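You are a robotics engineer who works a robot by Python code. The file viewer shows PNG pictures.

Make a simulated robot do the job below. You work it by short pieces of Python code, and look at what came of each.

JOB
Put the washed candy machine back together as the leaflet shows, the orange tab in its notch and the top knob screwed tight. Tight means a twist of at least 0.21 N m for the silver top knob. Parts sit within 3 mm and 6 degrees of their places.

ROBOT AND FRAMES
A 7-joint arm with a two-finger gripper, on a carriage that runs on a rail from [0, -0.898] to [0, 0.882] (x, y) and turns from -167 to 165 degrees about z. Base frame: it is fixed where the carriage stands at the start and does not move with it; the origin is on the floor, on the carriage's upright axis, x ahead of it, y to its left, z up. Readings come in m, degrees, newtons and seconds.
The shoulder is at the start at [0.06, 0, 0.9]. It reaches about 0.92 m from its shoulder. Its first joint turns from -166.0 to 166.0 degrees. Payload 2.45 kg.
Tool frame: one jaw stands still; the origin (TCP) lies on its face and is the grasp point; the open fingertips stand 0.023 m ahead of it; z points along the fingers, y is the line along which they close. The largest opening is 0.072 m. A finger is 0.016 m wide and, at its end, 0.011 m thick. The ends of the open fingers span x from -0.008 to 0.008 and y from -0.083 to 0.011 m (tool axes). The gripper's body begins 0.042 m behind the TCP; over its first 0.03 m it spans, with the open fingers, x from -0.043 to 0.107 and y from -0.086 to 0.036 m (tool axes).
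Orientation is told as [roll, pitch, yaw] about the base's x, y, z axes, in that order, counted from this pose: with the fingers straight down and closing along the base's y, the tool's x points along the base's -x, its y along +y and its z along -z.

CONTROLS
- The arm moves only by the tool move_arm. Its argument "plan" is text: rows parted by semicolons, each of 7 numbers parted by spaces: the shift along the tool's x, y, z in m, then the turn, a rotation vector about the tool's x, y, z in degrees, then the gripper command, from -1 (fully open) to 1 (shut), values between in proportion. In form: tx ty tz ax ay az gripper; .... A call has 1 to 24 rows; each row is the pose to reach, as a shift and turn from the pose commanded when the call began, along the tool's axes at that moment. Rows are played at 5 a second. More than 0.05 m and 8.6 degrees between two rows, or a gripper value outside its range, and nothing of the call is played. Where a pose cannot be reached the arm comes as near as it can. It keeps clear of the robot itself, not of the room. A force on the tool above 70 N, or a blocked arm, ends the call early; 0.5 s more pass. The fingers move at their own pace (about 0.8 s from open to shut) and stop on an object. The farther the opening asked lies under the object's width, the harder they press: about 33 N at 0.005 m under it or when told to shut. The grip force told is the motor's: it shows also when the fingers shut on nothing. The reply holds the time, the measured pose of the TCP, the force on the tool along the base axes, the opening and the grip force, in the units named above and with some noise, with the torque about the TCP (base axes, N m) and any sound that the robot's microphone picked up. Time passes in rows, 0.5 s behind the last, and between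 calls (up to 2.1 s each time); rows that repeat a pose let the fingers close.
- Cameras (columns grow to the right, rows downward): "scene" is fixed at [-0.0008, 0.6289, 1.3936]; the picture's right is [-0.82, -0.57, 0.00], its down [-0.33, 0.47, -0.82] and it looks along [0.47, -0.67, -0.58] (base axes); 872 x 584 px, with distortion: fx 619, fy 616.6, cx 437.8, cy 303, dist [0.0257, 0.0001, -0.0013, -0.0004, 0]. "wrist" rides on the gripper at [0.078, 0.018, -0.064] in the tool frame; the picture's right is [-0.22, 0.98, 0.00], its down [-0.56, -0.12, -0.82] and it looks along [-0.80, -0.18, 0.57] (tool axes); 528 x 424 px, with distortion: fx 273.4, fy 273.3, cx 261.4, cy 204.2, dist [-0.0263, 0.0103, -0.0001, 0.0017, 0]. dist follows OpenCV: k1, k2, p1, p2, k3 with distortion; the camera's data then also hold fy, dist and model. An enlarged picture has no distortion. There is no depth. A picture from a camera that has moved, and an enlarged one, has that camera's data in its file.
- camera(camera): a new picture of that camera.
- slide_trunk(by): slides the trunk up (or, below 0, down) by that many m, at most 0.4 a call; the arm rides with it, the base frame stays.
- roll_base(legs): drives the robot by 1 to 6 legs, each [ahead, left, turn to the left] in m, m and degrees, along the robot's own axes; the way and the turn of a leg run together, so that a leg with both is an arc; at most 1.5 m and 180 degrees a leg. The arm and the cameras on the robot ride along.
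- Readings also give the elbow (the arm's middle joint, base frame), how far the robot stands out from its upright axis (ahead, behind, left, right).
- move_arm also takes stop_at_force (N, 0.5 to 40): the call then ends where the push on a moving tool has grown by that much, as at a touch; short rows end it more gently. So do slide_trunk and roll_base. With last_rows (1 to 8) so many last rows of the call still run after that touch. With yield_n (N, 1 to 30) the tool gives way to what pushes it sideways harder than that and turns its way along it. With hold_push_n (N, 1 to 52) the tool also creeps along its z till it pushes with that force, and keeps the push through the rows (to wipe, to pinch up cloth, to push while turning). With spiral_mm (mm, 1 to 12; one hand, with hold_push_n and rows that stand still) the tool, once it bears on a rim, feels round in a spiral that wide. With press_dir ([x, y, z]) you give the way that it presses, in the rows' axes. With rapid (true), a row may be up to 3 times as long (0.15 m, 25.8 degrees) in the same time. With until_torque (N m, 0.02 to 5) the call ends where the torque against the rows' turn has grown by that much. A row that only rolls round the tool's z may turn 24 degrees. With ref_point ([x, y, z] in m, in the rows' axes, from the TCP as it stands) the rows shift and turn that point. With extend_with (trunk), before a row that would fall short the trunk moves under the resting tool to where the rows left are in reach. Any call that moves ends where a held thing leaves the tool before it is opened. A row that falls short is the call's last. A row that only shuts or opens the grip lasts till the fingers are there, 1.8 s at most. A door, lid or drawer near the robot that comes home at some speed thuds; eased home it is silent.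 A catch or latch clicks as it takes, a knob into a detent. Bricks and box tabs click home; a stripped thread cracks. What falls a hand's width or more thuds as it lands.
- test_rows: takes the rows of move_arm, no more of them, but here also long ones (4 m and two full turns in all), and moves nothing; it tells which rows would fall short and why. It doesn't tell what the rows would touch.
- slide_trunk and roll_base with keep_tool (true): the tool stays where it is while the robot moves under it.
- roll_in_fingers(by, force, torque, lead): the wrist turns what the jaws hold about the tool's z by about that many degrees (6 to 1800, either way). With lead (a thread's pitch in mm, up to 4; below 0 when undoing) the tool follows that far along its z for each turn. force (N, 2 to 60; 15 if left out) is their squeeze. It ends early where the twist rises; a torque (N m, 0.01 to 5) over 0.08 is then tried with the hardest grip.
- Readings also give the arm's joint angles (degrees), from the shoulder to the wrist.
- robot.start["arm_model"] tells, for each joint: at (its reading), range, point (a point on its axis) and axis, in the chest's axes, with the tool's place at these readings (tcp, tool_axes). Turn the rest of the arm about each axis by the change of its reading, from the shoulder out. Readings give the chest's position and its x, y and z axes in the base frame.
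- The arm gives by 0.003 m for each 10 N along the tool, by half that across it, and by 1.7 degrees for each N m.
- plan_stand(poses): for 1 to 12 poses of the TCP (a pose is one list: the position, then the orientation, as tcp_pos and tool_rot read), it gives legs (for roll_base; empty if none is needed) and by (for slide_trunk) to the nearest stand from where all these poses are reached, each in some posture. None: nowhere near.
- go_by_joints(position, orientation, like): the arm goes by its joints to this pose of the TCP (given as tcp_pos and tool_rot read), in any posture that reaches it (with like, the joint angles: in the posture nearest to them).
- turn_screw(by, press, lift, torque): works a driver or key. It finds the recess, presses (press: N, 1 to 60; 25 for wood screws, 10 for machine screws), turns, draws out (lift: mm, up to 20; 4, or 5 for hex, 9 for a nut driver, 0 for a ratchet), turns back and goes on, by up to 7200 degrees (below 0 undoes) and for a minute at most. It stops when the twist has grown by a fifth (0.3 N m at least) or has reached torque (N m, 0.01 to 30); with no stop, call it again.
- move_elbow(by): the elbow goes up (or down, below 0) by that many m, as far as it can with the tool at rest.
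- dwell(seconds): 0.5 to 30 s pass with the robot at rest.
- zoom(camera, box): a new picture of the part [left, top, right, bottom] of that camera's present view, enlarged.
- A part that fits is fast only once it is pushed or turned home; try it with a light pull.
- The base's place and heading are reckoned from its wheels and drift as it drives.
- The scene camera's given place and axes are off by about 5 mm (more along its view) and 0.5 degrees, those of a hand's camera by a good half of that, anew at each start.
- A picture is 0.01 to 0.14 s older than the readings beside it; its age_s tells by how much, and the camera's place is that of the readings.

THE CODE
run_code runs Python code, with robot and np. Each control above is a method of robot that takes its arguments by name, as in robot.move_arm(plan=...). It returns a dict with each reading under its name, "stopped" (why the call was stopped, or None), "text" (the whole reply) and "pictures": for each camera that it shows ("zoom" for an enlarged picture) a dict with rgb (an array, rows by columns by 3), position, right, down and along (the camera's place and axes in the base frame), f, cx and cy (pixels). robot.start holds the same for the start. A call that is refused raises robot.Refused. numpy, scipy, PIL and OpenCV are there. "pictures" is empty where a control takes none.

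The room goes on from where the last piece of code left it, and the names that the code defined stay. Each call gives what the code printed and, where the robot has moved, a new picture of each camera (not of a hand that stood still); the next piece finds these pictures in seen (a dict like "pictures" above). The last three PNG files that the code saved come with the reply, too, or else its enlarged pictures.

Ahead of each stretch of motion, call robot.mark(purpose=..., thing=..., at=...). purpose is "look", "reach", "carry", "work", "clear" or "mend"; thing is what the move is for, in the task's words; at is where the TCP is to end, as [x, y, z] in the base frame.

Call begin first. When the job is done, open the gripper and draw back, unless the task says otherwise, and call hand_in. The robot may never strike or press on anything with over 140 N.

Request:
begin()

```text
The code runs in /workdir/runs/start0.
time: 0.0
tcp_pos: [0.3297, -0.3425, 1.1338]
tool_rot: [0.0, 0.0, -0.1]
wrist_force: [-0.3, -0.8, 0.3]
wrist_torque: [-0.01, -0.02, 0.02]
width: 0.0722
gripper_force: 0.0
joint angles: [52.6, 10.2, 1.1, 82.6, -33.5, 105.5, -84.8]
elbow: [0.1243, -0.0842, 1.2908]
trunk travel left (down, up): [-0.383, 0.207]
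robot x, y, heading: [0.0, 0.0006, -0.3]
stands out: [0.389, 0.228, 1.092, 1.108]
chest position: [-0.0007, -0.0008, 0.8995]
chest axes: [[1.0, 0.0, 0.0], [0.0, 1.0, 0.0], [0.0, 0.0, 1.0]]
at 0 s; pictures: scene, wrist
```

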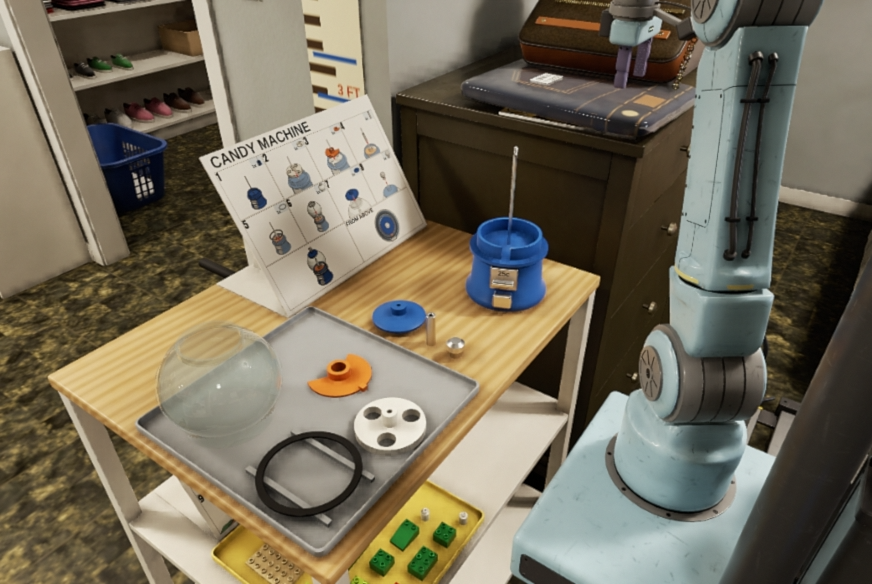

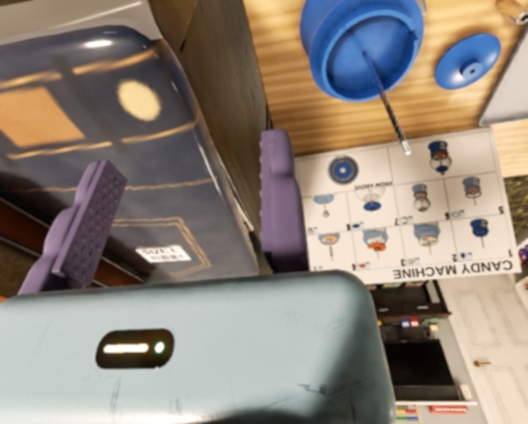

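```python
from PIL import Image
import cv2
print(robot.start.keys())
print(robot.start['arm_model'])
def zm(cam, box, name):
    r = robot.zoom(camera=cam, box=box)
    p = r['pictures']['zoom']
    Image.fromarray(p['rgb']).save(name)
    return p
p=zm('scene',[190,85,440,325],'a.png')
print({k:v for k,v in p.items() if k!='rgb'}, p['rgb'].shape)
p=zm('wrist',[290,120,528,300],'b.png')
Image.fromarray(p['rgb'][::-1,::-1]).save('b.png')
for c,v in robot.start['pictures'].items(): print(c,{k:x for k,x in v.items() if k!='rgb'})
```

```text
dict_keys(['stopped', 'text', 'time', 'tcp_pos', 'tool_rot', 'wrist_force', 'wrist_torque', 'width', 'gripper_force', 'joint angles', 'elbow', 'trunk travel left (down, up)', 'robot x, y, heading', 'stands out', 'chest position', 'chest axes', 'pictures', 'arm_model'])
{'at': [52.56, 10.18, 1.08, 82.65, -33.53, 105.53, -84.81], 'range': [[-164.0, 164.0], [-84.0, 118.0], [-147.0, 147.0], [2.0, 147.0], [-164.0, 164.0], [-164.0, 164.0], [-172.0, 172.0]], 'point': [[0.06, 0.0, -0.1684], [0.06, 0.0, 0.0], [0.0731, -0.0171, 0.1198], [0.1271, -0.0864, 0.3927], [0.1927, -0.169, 0.4259], [0.3297, -0.3412, 0.415], [0.3298, -0.3412, 0.345]], 'axis': [[0.0, 0.0, -1.0], [0.794, 0.608, 0.0], [0.1074, -0.1402, 0.9843], [0.7825, 0.6226, 0.0033], [0.622, -0.7815, -0.0492], [0.8626, 0.0779, -0.4999], [0.0003, -0.0001, -1.0]], 'slides': [False, False, False, False, False, False, False], 'tcp': [0.3298, -0.3412, 0.2334], 'tool_axes': [[-1.0, 0.0004, -0.0003], [0.0004, 1.0, -0.0001], [0.0003, -0.0001, -1.0]]}
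{'position': array([-8.0000e-04,  6.2890e-01,  1.3936e+00]), 'right': array([-0.8196, -0.573 ,  0.    ]), 'down': array([-0.3317,  0.4744, -0.8154]), 'along': array([ 0.4672, -0.6683, -0.5789]), 'f': 1504.8, 'cx': 733.0, 'cy': 529.6, 'age_s': 0.051} (583, 872, 3)
scene {'position': array([-8.0000e-04,  6.2890e-01,  1.3936e+00]), 'right': array([-0.8196, -0.573 ,  0.    ]), 'down': array([-0.3317,  0.4744, -0.8154]), 'along': array([ 0.4672, -0.6683, -0.5789]), 'f': 619.0, 'cx': 437.8, 'cy': 303.0, 'fy': 616.6, 'dist': array([ 0.0257,  0.0001, -0.0013, -0.0004,  0.    ]), 'model': 'radial', 'age_s': 0.051}
wrist {'position': array([ 0.2508, -0.3246,  1.1978]), 'right': array([2.176e-01, 9.760e-01, 7.000e-04]), 'down': array([ 0.5596, -0.1254,  0.8192]), 'along': array([ 0.7996, -0.1778, -0.5735]), 'f': 273.4, 'cx': 261.4, 'cy': 204.2, 'fy': 273.3, 'dist': array([-0.0263,  0.0103, -0.0001,  0.0017,  0.    ]), 'model': 'radial', 'age_s': 0.04}
at 0 s; pictures: a.png, b.png
```

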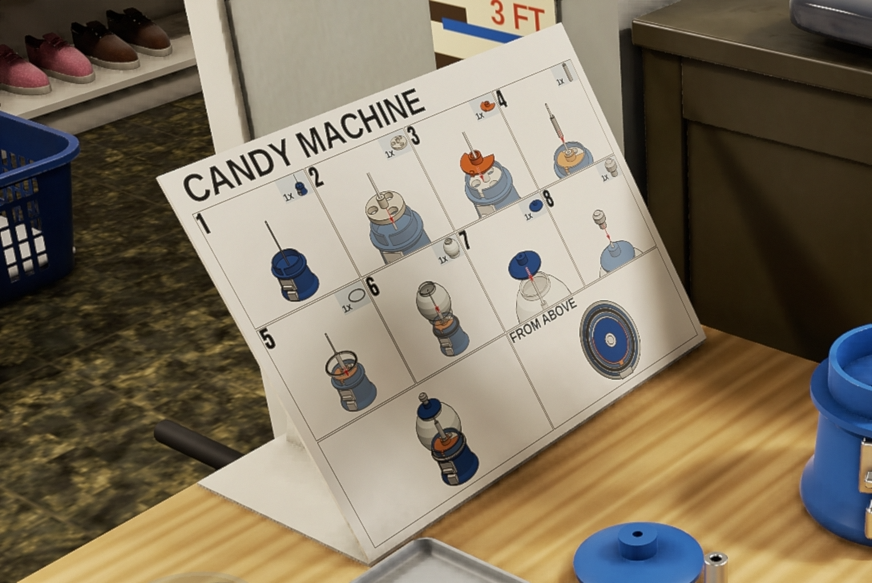

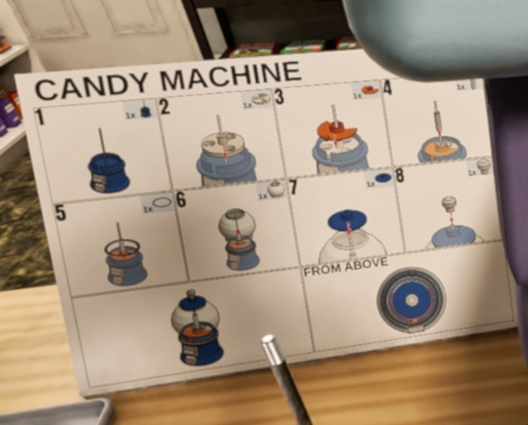

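```python
p=zm('scene',[265,110,375,200],'a.png')
p=zm('scene',[320,160,420,250],'b.png')
p=zm('scene',[250,190,360,295],'c.png')
```

```text
at 0 s; pictures: a.png, b.png, c.png
```

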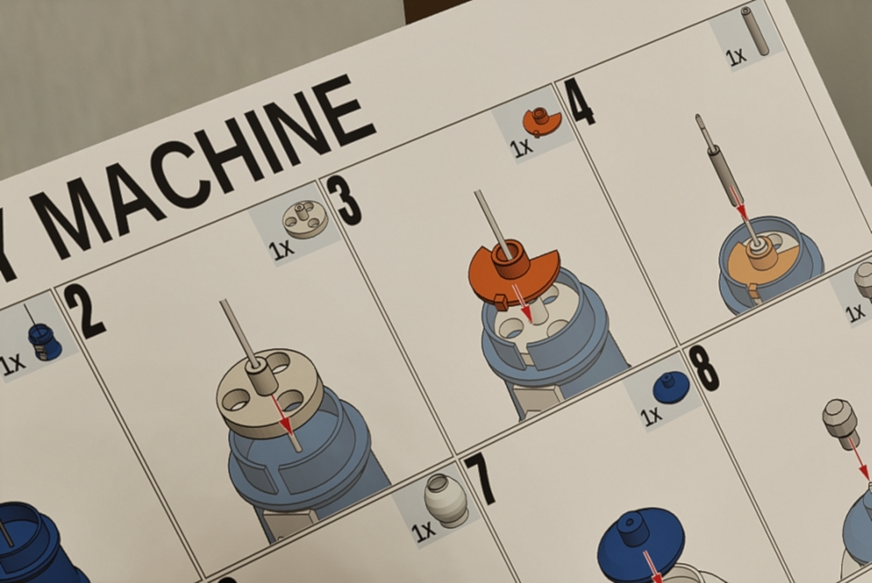

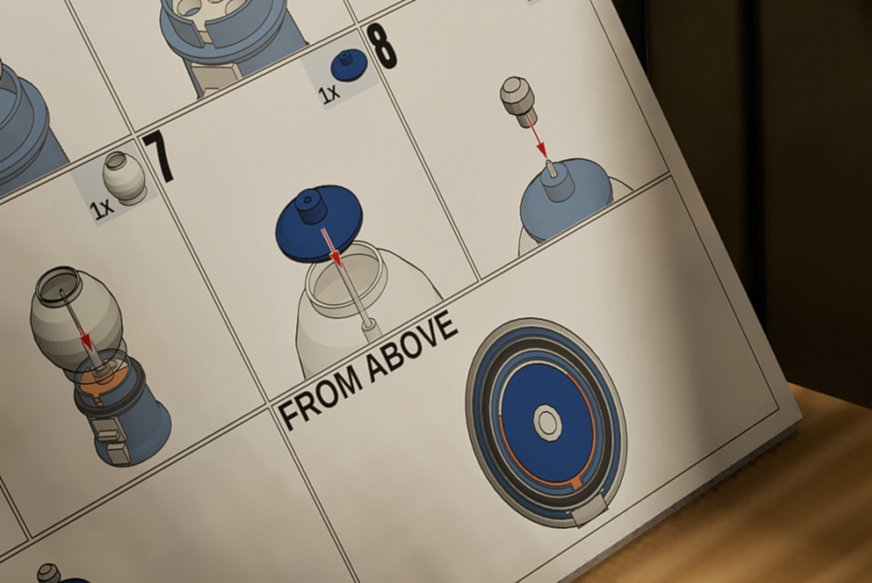

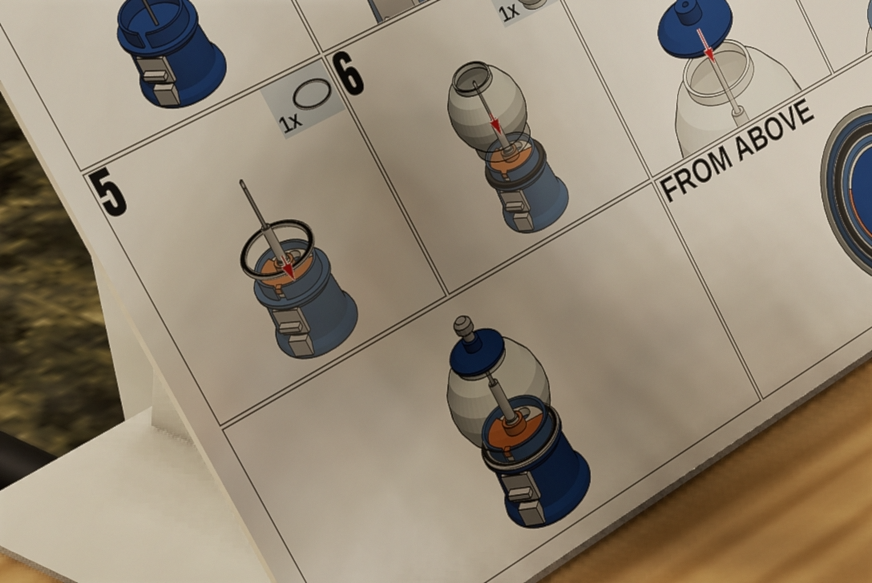

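```python
Z={}
Z['base']=zm('scene',[440,200,580,320],'a.png')
Z['small']=zm('scene',[360,285,480,365],'b.png')
Z['orange']=zm('scene',[290,340,440,460],'c.png')
```

```text
at 0 s; pictures: a.png, b.png, c.png
```

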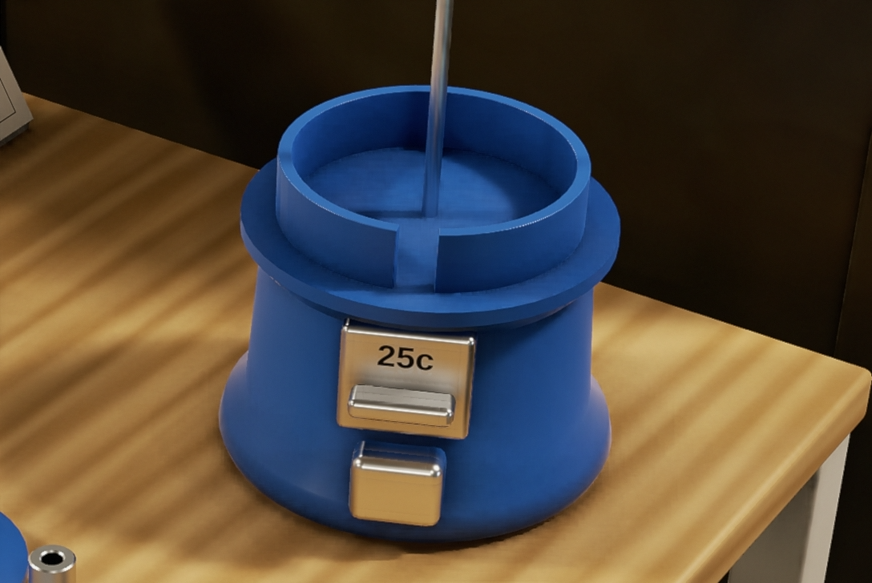

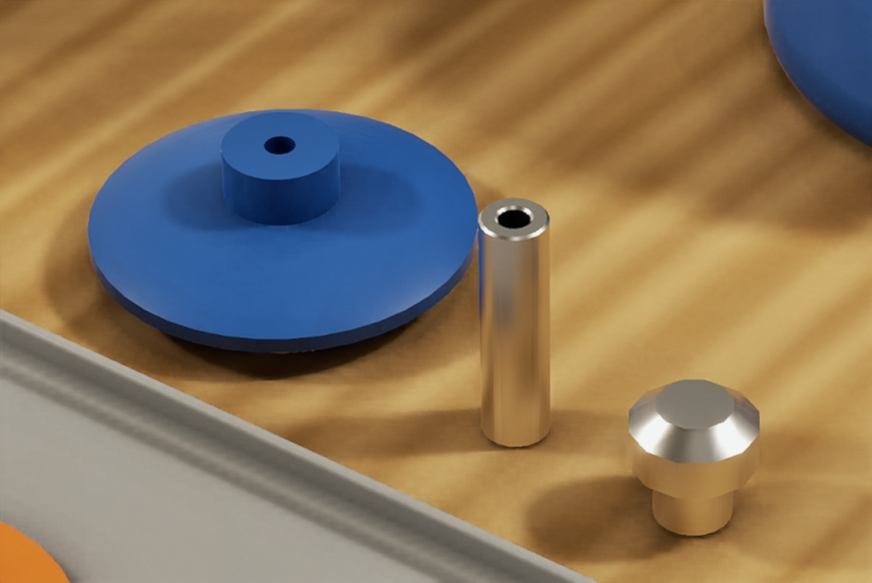

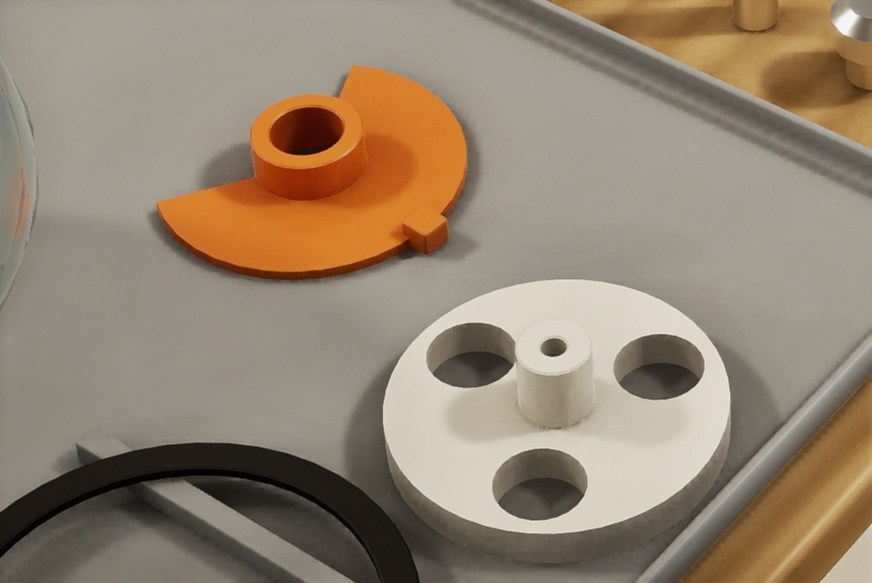

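```python
Z['globe']=zm('scene',[130,310,320,450],'a.png')
Z['ring']=zm('scene',[230,415,390,535],'b.png')
Z['rod']=zm('scene',[440,135,590,255],'c.png')
```

```text
at 0 s; pictures: a.png, b.png, c.png
```

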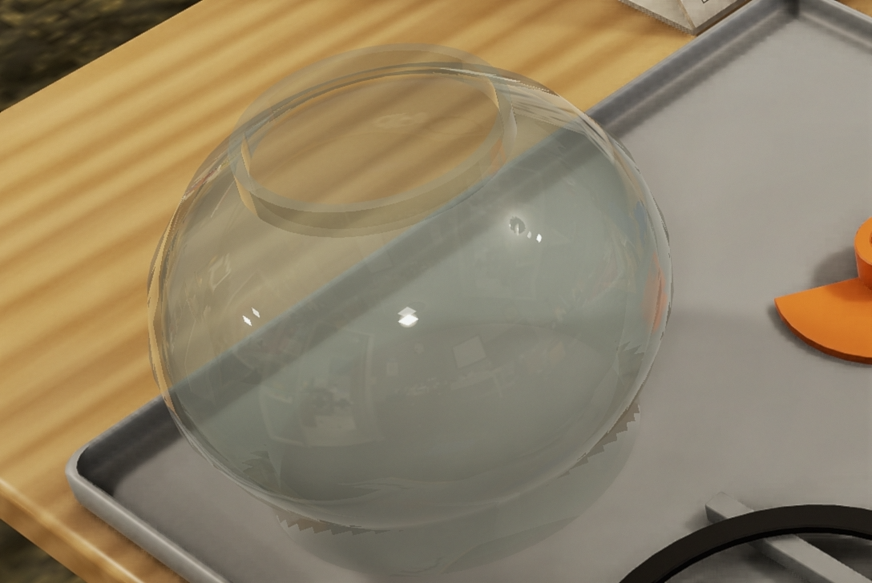

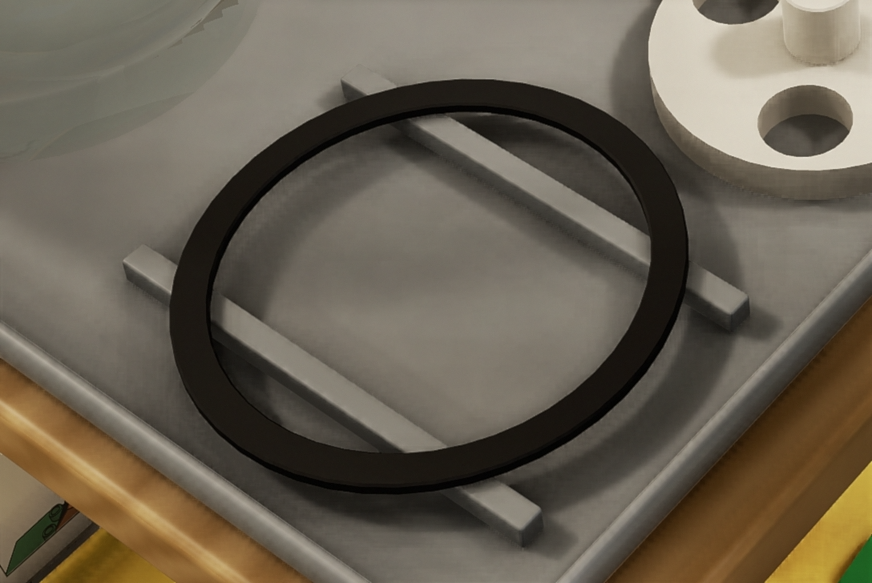

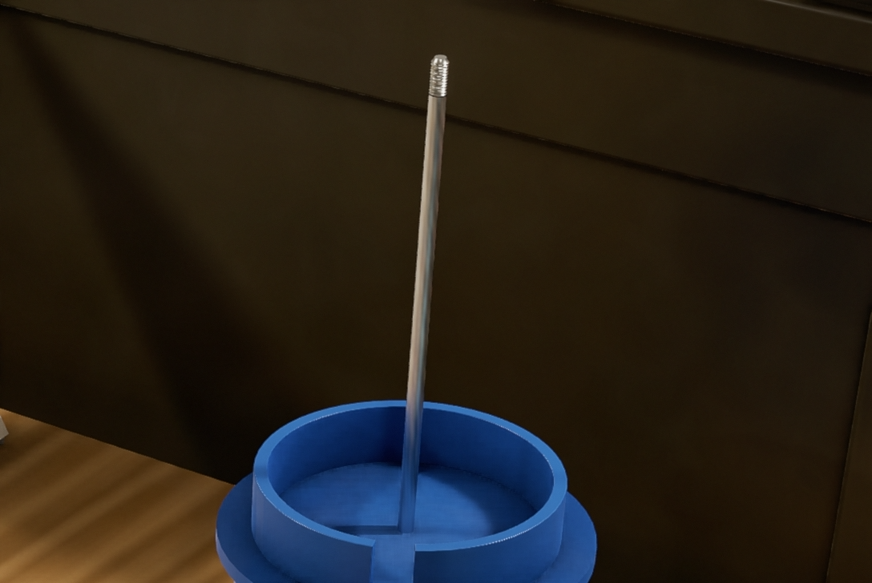

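```python
def ray(p,u,v):
    f=p['f']; fy=p.get('fy',f)
    if 'dist' in p:
        K=np.array([[f,0,p['cx']],[0,fy,p['cy']],[0,0,1.]])
        x,y=cv2.undistortPoints(np.array([[[u,v]]],float),K,np.array(p['dist'],float))[0,0]
    else:
        x=(u-p['cx'])/f; y=(v-p['cy'])/fy
    d=np.array(p['along'])+x*np.array(p['right'])+y*np.array(p['down'])
    return np.array(p['position'],float), d/np.linalg.norm(d)
def proj(p,P):
    P=np.atleast_2d(P)-np.array(p['position'])
    z=P@np.array(p['along']); x=P@np.array(p['right'])/z; y=P@np.array(p['down'])/z
    f=p['f']; fy=p.get('fy',f)
    if 'dist' in p:
        k1,k2,p1,p2,k3=p['dist']; r2=x*x+y*y; k=1+k1*r2+k2*r2*r2+k3*r2**3
        x,y=x*k+2*p1*x*y+p2*(r2+2*x*x), y*k+p1*(r2+2*y*y)+2*p2*x*y
    return np.stack([f*x+p['cx'],fy*y+p['cy']],1)
def onz(p,u,v,z):
    o,d=ray(p,u,v); return o+d*(z-o[2])/d[2]
def tri(*obs):
    A=np.zeros((3,3));b=np.zeros(3);R=[]
    for p,u,v in obs:
        o,d=ray(p,u,v); M=np.eye(3)-np.outer(d,d);A+=M;b+=M@o;R.append((M,o))
    X=np.linalg.solve(A,b); return X,[float(np.linalg.norm(M@(X-o))) for M,o in R]
np.set_printoptions(precision=4,suppress=True)
W={}
W['base']=zm('wrist',[285,0,445,128],'a.png')
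W['lid']=zm('wrist',[415,0,528,100],'b.png')
W['rod']=zm('wrist',[355,100,445,172],'c.png')
```

```text
at 0 s; pictures: a.png, b.png, c.png
```

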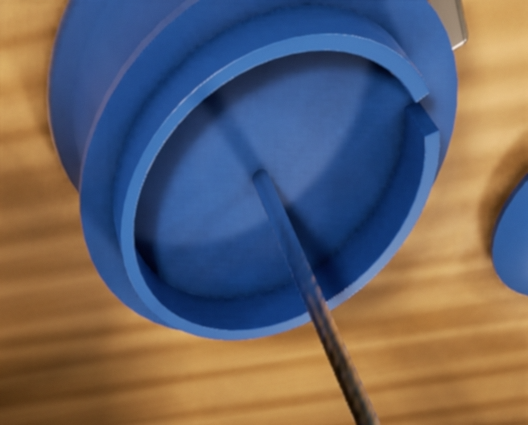

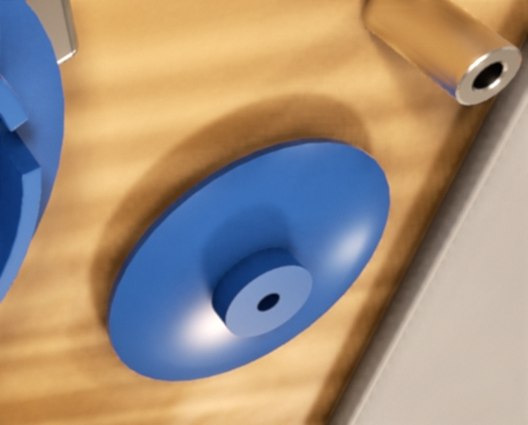

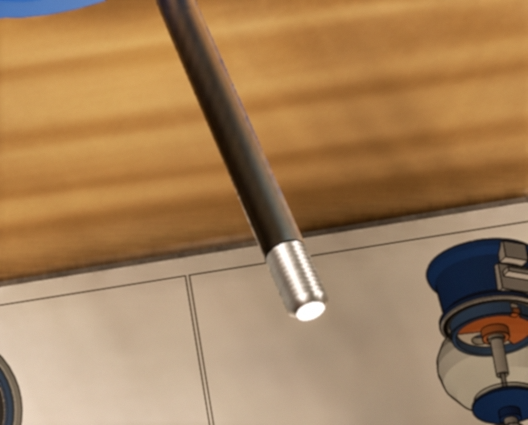

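```python
print('rodtop',tri((Z['rod'],440.5,57),(W['rod'],311,311)))
print('thread low',tri((Z['rod'],437.5,96),(W['rod'],285,249)))
print('rodfoot',tri((Z['base'],430,215),(W['base'],262,177)))
print('lidhole',tri((Z['small'],279.5,145),(W['lid'],268,301.5)))
print('sleeve',tri((Z['small'],513.5,217),(W['lid'],488,75)))
print('notch L out',tri((Z['base'],395,232),(W['base'],439,131)))
print('notch R out',tri((Z['base'],439,235),(W['base'],429,94)))
S=robot.start['pictures']['scene']; W0=robot.start['pictures']['wrist']
print('leaflet',tri((S,287,316),(W0,489,128)))
```

```text
rodtop (array([ 0.4484, -0.2338,  1.02  ]), [0.00036738971484994473, 0.0003673897148499465])
thread low (array([ 0.4483, -0.2337,  1.0064]), [0.0002799302216740045, 0.0002799302216741632])
rodfoot (array([ 0.4481, -0.2331,  0.8393]), [0.0009895519369710938, 0.0009895519369708435])
lidhole (array([ 0.5525, -0.0441,  0.7729]), [4.8118881072165654e-05, 4.811888107229936e-05])
sleeve (array([ 0.4696, -0.024 ,  0.7988]), [0.00013030071792548346, 0.00013030071792569532])
notch L out (array([ 0.433 , -0.1795,  0.8624]), [0.0005327419186986399, 0.0005327419186987528])
notch R out (array([ 0.4192, -0.186 ,  0.8628]), [0.0006798127439605384, 0.0006798127439608025])
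leaflet (array([0.7203, 0.0611, 0.741 ]), [0.000591164562403371, 0.0005911645624033412])
at 0 s; pictures: none, as the robot has not moved
```

```python
from scipy.optimize import least_squares
def fitcirc(p,pts,z):
    P=np.array([onz(p,u,v,z)[:2] for u,v in pts])
    r=least_squares(lambda q:np.linalg.norm(P-q[:2],axis=1)-q[2],[*P.mean(0),0.02])
    return r.x, np.abs(r.fun).max()
def fitcircz(p,pts,c):
    def f(q):
        P=np.array([onz(p,u,v,q[0])[:2] for u,v in pts]); return np.linalg.norm(P-np.array(c),axis=1)-q[1]
    r=least_squares(f,[0.78,0.02]); return r.x,np.abs(r.fun).max()
def overlay(p,circs,name,scale=1,crop=None):
    im=p['rgb'].copy()
    if scale!=1: im=cv2.resize(im,None,fx=scale,fy=scale,interpolation=cv2.INTER_CUBIC)
    t=np.linspace(0,2*np.pi,90)
    for c in circs:
        x,y,z,r=c[:4]
        P=np.stack([x+r*np.cos(t),y+r*np.sin(t),z+0*t],1)
        q=(proj(p,P)+0.5)*scale-0.5
        for a in q: cv2.circle(im,(int(round(a[0]*16)),int(round(a[1]*16))),12,(0,255,0),-1,cv2.LINE_AA,4)
    if crop is not None: im=im[crop[1]*scale:crop[3]*scale,crop[0]*scale:crop[2]*scale]
    Image.fromarray(im).save(name)
p=Z['small']
print('sleeve top',fitcirc(p,[(478,219),(550,219),(514,198),(514,240)],0.7985))
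print('sleeve hole',fitcirc(p,[(498,218),(530,218),(514,209),(514,228)],0.798))
print('sleeve bot',fitcircz(p,[(482,428),(550,428),(516,447),(495,442),(538,442)],(0.4696,-0.024)))
print('lid hub',fitcirc(p,[(221,146),(339,146),(280,111),(281,180)],0.7729))
print('lid hole',fitcirc(p,[(264,145),(295,145),(279.5,136),(279.5,154)],0.7729))
print('lid hub bot',fitcircz(p,[(224,192),(340,190),(282,224),(245,217),(320,215)],(0.5525,-0.0441)))
print('lid rim top',fitcircz(p,[(89,225),(478,222),(282,109),(285,343),(150,310),(420,303)],(0.5525,-0.0441)))
print('lid rim bot',fitcircz(p,[(91,245),(285,352),(150,322),(420,313)],(0.5525,-0.0441)))
p=Z['base']; C=(0.4483,-0.2335)
print('wall out',fitcircz(p,[(277,160),(591,165),(420,86),(480,233),(330,212)],C))
print('wall out',fitcirc(p,[(277,160),(591,165),(420,86),(480,233),(330,212)],0.8626))
print('wall in',fitcirc(p,[(292,155),(578,163),(420,92),(480,224),(330,203)],0.8626))
print('shoulder',fitcircz(p,[(241,205),(620,220),(430,313),(300,277),(560,285)],C))
print('wall bot',fitcircz(p,[(276,215),(584,232),(440,292),(330,270),(540,273)],C))
print('foot',fitcircz(p,[(221,430),(609,440),(420,543),(300,515),(540,515)],C))
```

```text
sleeve top (array([ 0.4695, -0.0239,  0.0079]), np.float64(7.790816615546765e-05))
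sleeve hole (array([ 0.47  , -0.0246,  0.0036]), np.float64(5.740975325344965e-06))
sleeve bot (array([0.7394, 0.0079]), np.float64(0.00019958693405169783))
lid hub (array([ 0.5523, -0.0441,  0.0141]), np.float64(5.2271213183999535e-05))
lid hole (array([ 0.5524, -0.0441,  0.0037]), np.float64(1.2051297139728523e-07))
lid hub bot (array([0.7598, 0.0138]), np.float64(0.0002326791355591936))
lid rim top (array([0.7504, 0.0467]), np.float64(0.0010951442019652147))
lid rim bot (array([0.6584, 0.0933]), np.float64(0.03557421588356019))
wall out (array([0.8625, 0.0564]), np.float64(0.0010454625393809813))
wall out (array([ 0.4479, -0.2334,  0.0564]), np.float64(0.0007782518833869476))
wall in (array([ 0.448 , -0.2337,  0.0513]), np.float64(0.0013723087252777225))
shoulder (array([0.7821, 0.0828]), np.float64(0.05969040460771526))
wall bot (array([0.757 , 0.1182]), np.float64(0.03757023299367977))
foot (array([0.744 , 0.0746]), np.float64(0.002292951687046088))
at 0 s; pictures: none, as the robot has not moved
```

```python
def fitcircz(p,pts,c,z0=0.76,r0=0.03):
    def f(q):
        P=np.array([onz(p,u,v,q[0])[:2] for u,v in pts]); return np.linalg.norm(P-np.array(c),axis=1)-q[1]
    r=least_squares(f,[z0,r0]); return r.x,np.abs(r.fun).max()
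p=Z['small']
print('lid rim bot',fitcircz(p,[(91,245),(285,352),(150,322),(420,313),(477,235)],(0.5525,-0.0441),0.748,0.046))
p=Z['base']
print('shoulder',fitcircz(p,[(241,205),(620,220),(430,313),(300,277),(560,285),(275,161),(592,179)],C,0.84,0.068))
print('wall bot',fitcircz(p,[(276,215),(584,232),(440,292),(330,270),(540,273)],C,0.84,0.056))
print('notch', [onz(p,*q,0.8626) for q in [(395,232),(439,235),(398,223),(440,227)]])
print('rod w', np.linalg.norm(onz(W['rod'],266,255,1.0064)-onz(W['rod'],303,240,1.0064)))
p=Z['small']
for zb in [0.7394]:
    print('knob foot',fitcirc(p,[(652,510),(733,512),(692,536),(665,528),(720,529)],zb))
kc=fitcirc(p,[(652,510),(733,512),(692,536),(665,528),(720,529)],0.7394)[0][:2]
print('knob top',fitcircz(p,[(657,403),(734,403),(695,379),(695,428)],kc,0.77,0.008))
print('knob wide top',fitcircz(p,[(628,420),(760,421),(695,463),(650,452),(740,452)],kc,0.76,0.014))
print('knob wide bot',fitcircz(p,[(627,452),(760,453),(692,498),(650,486),(735,488)],kc,0.755,0.014))
p=Z['orange']
for zt in [0.742,0.744]:
    print('tray',zt)
    w=fitcirc(p,[(388,465),(729,440),(550,562),(450,538),(650,540),(700,495)],zt); print('wheel bot',w)
    wc=w[0][:2]
    print('wheel top',fitcircz(p,[(383,410),(731,400),(565,279),(550,534),(450,511),(660,507),(450,309),(670,309)],wc,0.755,0.048))
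    print('wheel hub',fitcircz(p,[(515,348),(592,348),(554,320),(554,376)],wc,0.775,0.01))
    print('wheel hole',fitcircz(p,[(540,347),(567,347),(554,337),(554,357)],wc,0.775,0.004))
    o=fitcirc(p,[(157,204),(200,252),(290,272),(380,252),(467,155),(440,97),(353,66)],zt+0.003); print('orange top',o)
    oc=o[0][:2]
    print('or hub',fitcircz(p,[(250,132),(362,130),(306,95),(306,169)],oc,0.76,0.016))
    print('or hole',fitcircz(p,[(269,131),(344,130),(307,106),(306,155)],oc,0.76,0.011))
```

```text
lid rim bot (array([0.747 , 0.0463]), np.float64(0.0004588404175186328))
shoulder (array([0.8392, 0.0685]), np.float64(0.00217582441331432))
wall bot (array([0.8398, 0.0569]), np.float64(0.0006312411632566628))
notch [array([ 0.4321, -0.1788,  0.8626]), array([ 0.4185, -0.1859,  0.8626]), array([ 0.4344, -0.1849,  0.8626]), array([ 0.4209, -0.1909,  0.8626])]
rod w 0.005524949622261947
knob foot (array([ 0.4196, -0.0224,  0.0091]), np.float64(9.421055017897438e-05))
knob top (array([0.7699, 0.0086]), np.float64(0.00020504354455848882))
knob wide top (array([0.7649, 0.0146]), np.float64(0.00010899410058929845))
knob wide bot (array([0.7553, 0.0148]), np.float64(0.00022642751515431978))
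tray 0.742
wheel bot (array([0.4044, 0.1665, 0.0499]), np.float64(0.0007975403222371322))
wheel top (array([0.7534, 0.0501]), np.float64(0.0009837556990380178))
wheel hub (array([0.775, 0.011]), np.float64(0.0002562365902220604))
wheel hole (array([0.7753, 0.0039]), np.float64(0.00027330413528116023))
orange top (array([0.5392, 0.1245, 0.0498]), np.float64(0.0007773552471049133))
or hub (array([0.7586, 0.0179]), np.float64(0.0002436086132357844))
or hole (array([0.759 , 0.0119]), np.float64(7.651664651088345e-05))
tray 0.744
wheel bot (array([0.4031, 0.168 , 0.0498]), np.float64(0.0007950923775791943))
wheel top (array([0.7553, 0.0499]), np.float64(0.0009807362464820321))
wheel hub (array([0.7769, 0.011 ]), np.float64(0.000255450019157959))
wheel hole (array([0.7772, 0.0039]), np.float64(0.00027246538603022336))
orange top (array([0.5375, 0.126 , 0.0496]), np.float64(0.000774958222030761))
or hub (array([0.7605, 0.0178]), np.float64(0.00024285745038738274))
or hole (array([0.761 , 0.0118]), np.float64(7.627945341195062e-05))
at 0 s; pictures: none, as the robot has not moved
```

```python
p=Z['ring']
print('bar end', onz(p,541,535,0.742), [onz(p,541,511,z) for z in (0.748,0.75,0.752)])
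for z in (0.752,0.754):
    print('ring out',fitcirc(p,[(170,315),(689,250),(470,79),(400,487),(250,450),(600,405),(250,163),(620,130)],z))
    print('ring in',fitcirc(p,[(207,315),(651,250),(465,106),(400,453),(280,424),(570,384),(300,167)],z))
print('bars',[onz(p,*q,0.75) for q in [(352,72),(738,302),(134,254),(531,519)]])
Z['g2']=zm('scene',[165,312,265,380],'a.png')
im=Z['g2']['rgb'].astype(float); m=cv2.GaussianBlur(im,(0,0),25); Image.fromarray(np.clip(128+(im-m)*4,0,255).astype('uint8')).save('b.png')
im=Z['globe']['rgb'].astype(float); m=cv2.GaussianBlur(im,(0,0),25); Image.fromarray(np.clip(128+(im-m)*5,0,255).astype('uint8')).save('c.png')
```

```text
bar end [0.3638 0.33   0.742 ] [array([0.3652, 0.3277, 0.748 ]), array([0.364 , 0.3286, 0.75  ]), array([0.3629, 0.3295, 0.752 ])]
ring out (array([0.4383, 0.2913, 0.0674]), np.float64(0.001279608598433235))
ring in (array([0.4379, 0.2913, 0.0572]), np.float64(0.0018564107626641776))
ring out (array([0.4369, 0.2923, 0.0672]), np.float64(0.001275619793702068))
ring in (array([0.4366, 0.2923, 0.057 ]), np.float64(0.0018506239457045034))
bars [array([0.5085, 0.2519, 0.75  ]), array([0.3652, 0.2514, 0.75  ]), array([0.5088, 0.3322, 0.75  ]), array([0.3645, 0.3317, 0.75  ])]
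at 0 s; pictures: a.png, b.png, c.png
```

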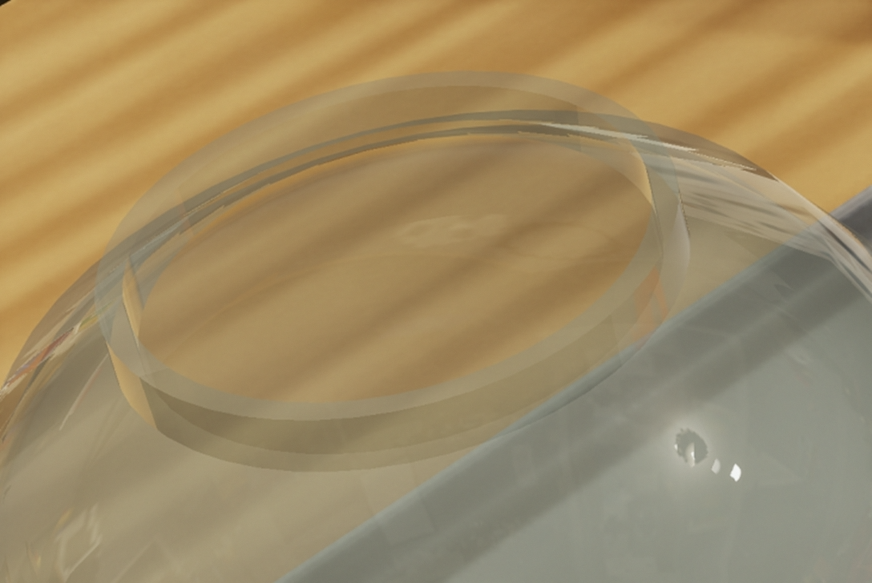

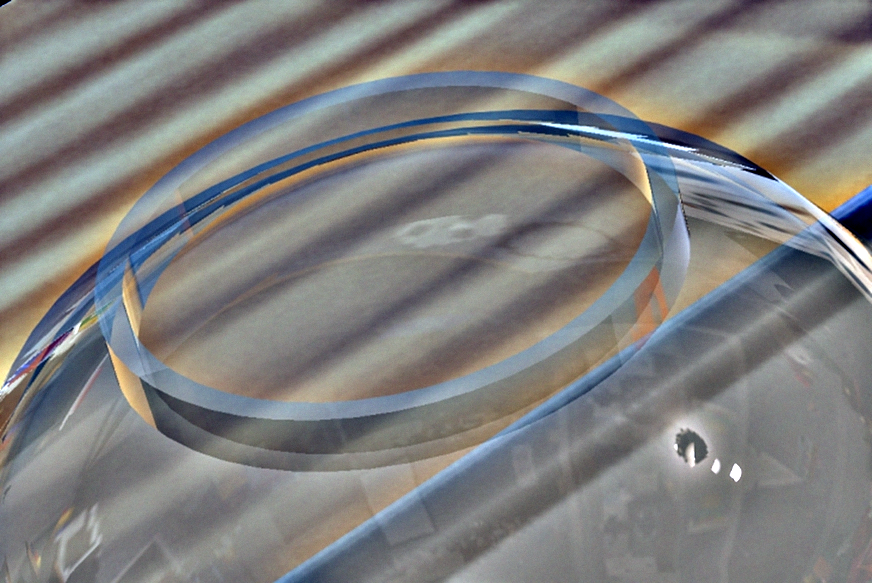

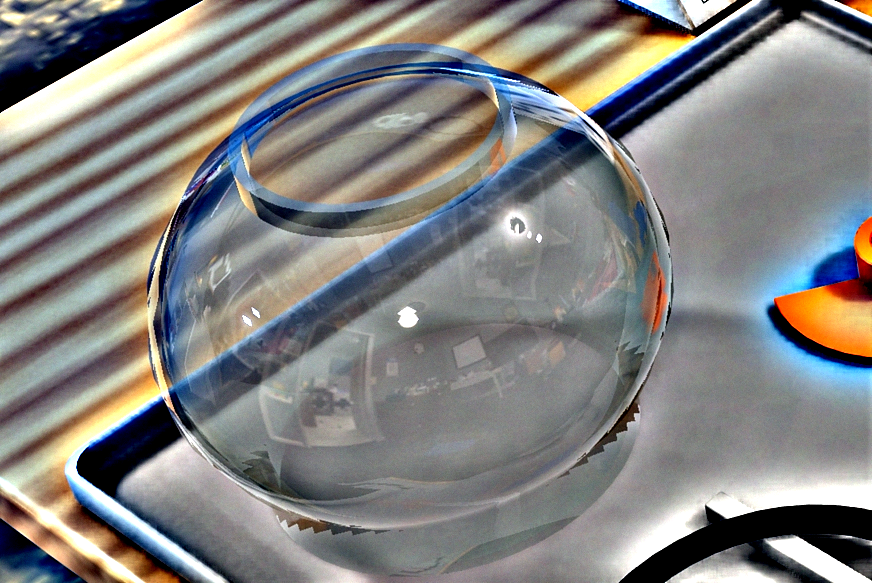

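```python
Z['g3']=zm('scene',[160,375,290,462],'a.png')
im=Z['g3']['rgb'].astype(float); m=cv2.GaussianBlur(im,(0,0),25); Image.fromarray(np.clip(128+(im-m)*6,0,255).astype('uint8')).save('b.png')
p=Z['globe']
g=fitcirc(p,[(280,525),(330,560),(420,575),(500,562),(570,525),(615,478),(636,430)],0.743);print(g)
p=Z['g2']
outer=[(95,290),(130,213),(250,123),(470,71),(600,97),(675,170),(660,268),(560,352),(440,403),(320,420),(200,407),(130,368)]
inner=[(122,285),(160,208),(260,135),(470,86),(590,109),(650,180),(640,258),(550,337),(440,386),(320,402),(210,390),(150,355)]
print(fitcircz(p,outer,g[0][:2],0.88,0.04),fitcircz(p,inner,g[0][:2],0.88,0.04))
for z in (0.87,0.88,0.89): print(z,fitcirc(p,outer,z),fitcirc(p,inner,z))
```

```text
(array([0.6073, 0.2798, 0.0616]), np.float64(0.0008815061685980008))
(array([0.8834, 0.0427]), np.float64(0.000938537217146207)) (array([0.8835, 0.0389]), np.float64(0.0008379725933751123))
0.87 (array([0.6231, 0.2704, 0.0438]), np.float64(0.000755401199900918)) (array([0.6232, 0.2703, 0.0399]), np.float64(0.0006394528891756623))
0.88 (array([0.6112, 0.2772, 0.043 ]), np.float64(0.0007409741335616046)) (array([0.6113, 0.2772, 0.0392]), np.float64(0.000627240267132706))
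0.89 (array([0.5993, 0.2841, 0.0422]), np.float64(0.0007265470672081845)) (array([0.5994, 0.284 , 0.0384]), np.float64(0.0006150276451086234))
at 0 s; pictures: a.png, b.png
```

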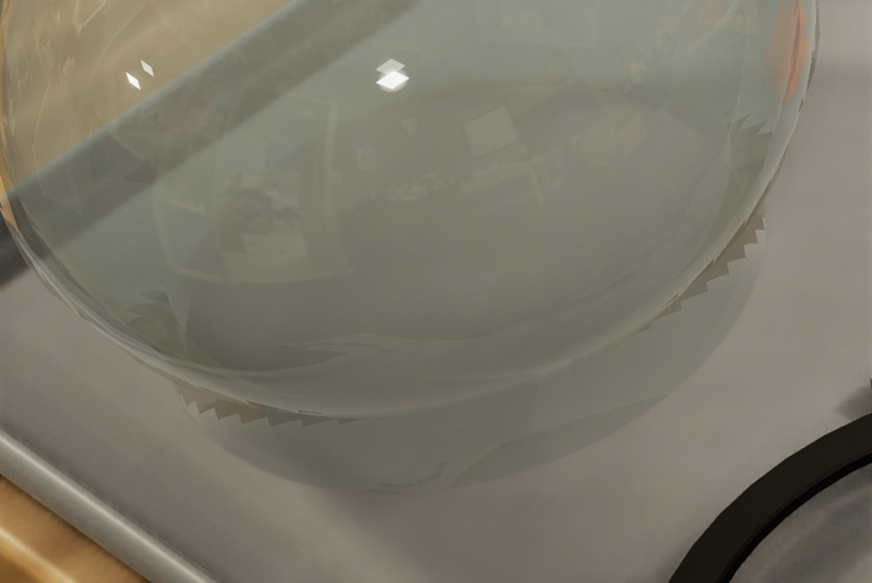

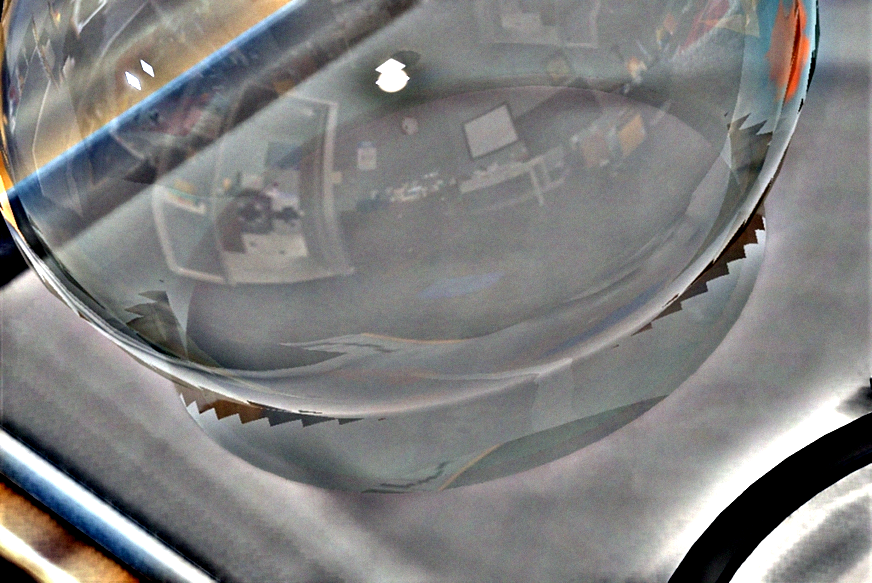

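```python
Z['grip']=zm('scene',[570,0,720,100],'a.png')
from scipy.spatial.transform import Rotation as Rot
R0=np.diag([-1.,1,-1])
def Rof(rpy): return Rot.from_euler('xyz',rpy,degrees=True).as_matrix()@R0
def rpyof(R): return Rot.from_matrix(R@R0.T).as_euler('xyz',degrees=True)
T0=np.array(robot.start['tcp_pos']); Rs=Rof(robot.start['tool_rot'])
for q in [(0,296),(150,283),(330,271),(370,300),(393,420)]:
    print(q, Rs.T@(onz(W0,*q,T0[2]+0.042)-T0))
for q in [(262,131),(287,131),(95,162),(110,160),(126,178)]:
    print('tip',q, Rs.T@(onz(W0,*q,T0[2]-0.023)-T0))
print('table',[onz(S,*q,0.7394) for q in [(599,277),(49,378),(325,583),(430,221)]])
print('tray',[onz(S,*q,0.752) for q in [(480,384),(311,306),(135,423),(320,556)]])
print('leaflet',[onz(S,*q,0.7394) for q in [(287,316),(427,225),(217,284)]], tri((S,200,157),(W0,521,273)))
print('dresser',[onz(S,*q,z) for q in [(643,146),(393,96)] for z in (0.9,0.95,1.0)])
```

```text
(0, 296) [ 0.0204 -0.0702 -0.042 ]
(150, 283) [ 0.0217 -0.0225 -0.042 ]
(330, 271) [ 0.0204  0.02   -0.042 ]
(370, 300) [-0.0048  0.0308 -0.042 ]
(393, 420) [ 0.4388 -0.0352 -0.042 ]
tip (262, 131) [0.0076 0.0023 0.023 ]
tip (287, 131) [0.0055 0.0121 0.023 ]
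tip (95, 162) [ 0.0071 -0.0763  0.023 ]
tip (110, 160) [ 0.0067 -0.0686  0.023 ]
tip (126, 178) [-0.0061 -0.0691  0.023 ]
table [array([ 0.3211, -0.3767,  0.7394]), array([0.9035, 0.3828, 0.7394]), array([0.3208, 0.3873, 0.7394]), array([ 0.7243, -0.3778,  0.7394])]
tray [array([0.3431, 0.0256, 0.752 ]), array([0.6962, 0.0249, 0.752 ]), array([0.6968, 0.3693, 0.752 ]), array([0.3416, 0.3716, 0.752 ])]
leaflet [array([0.723 , 0.0594, 0.7394]), array([ 0.7188, -0.3586,  0.7394]), array([0.9068, 0.0631, 0.7394])] (array([0.8645, 0.0632, 1.0035]), [0.00032737566874641185, 0.00032737566874663557])
dresser [array([ 0.3712, -0.6665,  0.9   ]), array([ 0.3335, -0.5353,  0.95  ]), array([ 0.2959, -0.404 ,  1.    ]), array([ 1.0257, -0.6368,  0.9   ]), array([ 0.9217, -0.5086,  0.95  ]), array([ 0.8178, -0.3804,  1.    ])]
at 0 s; pictures: a.png
```

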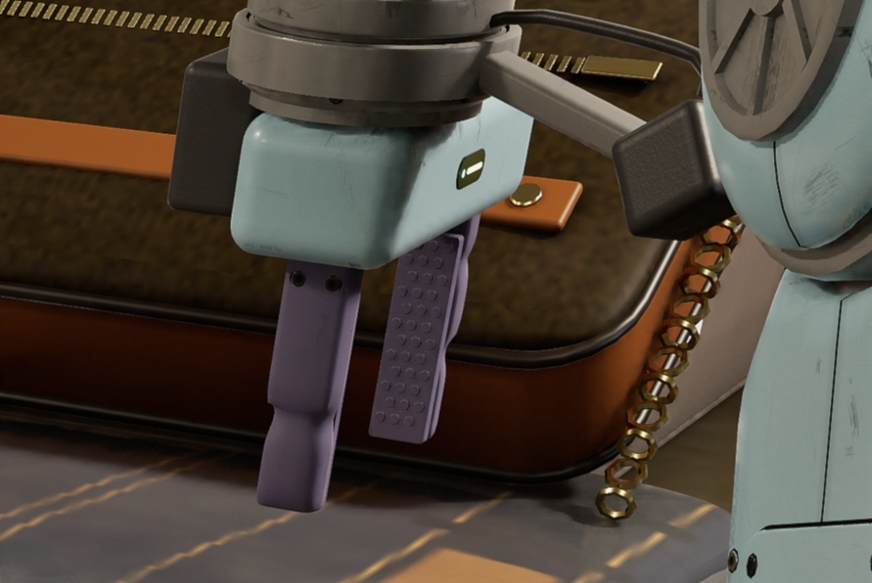

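```python
def drawbox(im,p,T,R,lo,hi,col=(0,255,0),Rl=np.eye(3),c=np.zeros(3)):
    import itertools
    V=np.array(list(itertools.product(*zip(lo,hi))))
    q=proj(p,T+(R@(c[:,None]+Rl@V.T)).T)
    for i in range(8):
        for j in range(i):
            if bin(i^j).count('1')==1: cv2.line(im,tuple(int(a) for a in q[i]),tuple(int(a) for a in q[j]),col,1,cv2.LINE_AA)
p=Z['grip']; im=p['rgb'].copy()
drawbox(im,p,T0,Rs,(-.008,0,-.042),(.008,.011,.023))
drawbox(im,p,T0,Rs,(-.008,-.083,-.042),(.008,-.072,.023))
drawbox(im,p,T0,Rs,(-.021,-.086,-.08),(.021,.03,-.042),(255,0,0))
Rc=np.array([[-0.22,0.98,0],[-0.56,-0.12,-0.82],[-0.8,-0.18,0.57]]).T
drawbox(im,p,T0,Rs,(-.0125,-.0125,-.025),(.0125,.0125,0),(255,255,0),Rc,np.array([.078,.018,-.064]))
Image.fromarray(im).save('a.png')
def Rtilt(yaw,th):  # camera side turned upward by th
    return Rot.from_euler('z',yaw,degrees=True).as_matrix()@R0@Rot.from_euler('y',th,degrees=True).as_matrix()
print(Rtilt(0,30).T@[0,0,1])
def row(Tc,Rc_,T,R,g):
    d=Rc_.T@(np.array(T)-Tc); rv=Rot.from_matrix(Rc_.T@R).as_rotvec(degrees=True)
    return ' '.join(f'{a:.5f}' for a in d)+' '+' '.join(f'{a:.3f}' for a in rv)+f' {g:.3f}'
for yaw in (0,45,90,135):
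    R=Rtilt(yaw,32)
    pl=[((0.40,0.0,1.1),R),((0.404,0.167,0.85),R),((0.404,0.167,0.77),R),((0.404,0.167,0.9),R),((0.448,-0.233,1.07),R),((0.448,-0.233,0.87),R)]
    r=robot.test_rows(plan=';'.join(row(T0,Rs,T,R,-1) for T,R in pl)); print(yaw,r['text'])
p=Z['orange']
print('tab',[onz(p,*q,0.751) for q in [(402,222),(424,207),(447,219),(426,236)]], [onz(p,*q,0.745) for q in [(157,204),(353,66)]])
```

```text
[ 0.5    0.    -0.866]
0 every row is in reach
45 every row is in reach
90 every row is in reach
135 every row is in reach
tab [array([0.4924, 0.1331, 0.751 ]), array([0.4912, 0.124 , 0.751 ]), array([0.4818, 0.124 , 0.751 ]), array([0.4822, 0.1336, 0.751 ])] [array([0.5659, 0.1666, 0.745 ]), array([0.5604, 0.0802, 0.745 ])]
at 0 s; pictures: scene, wrist, a.png
```

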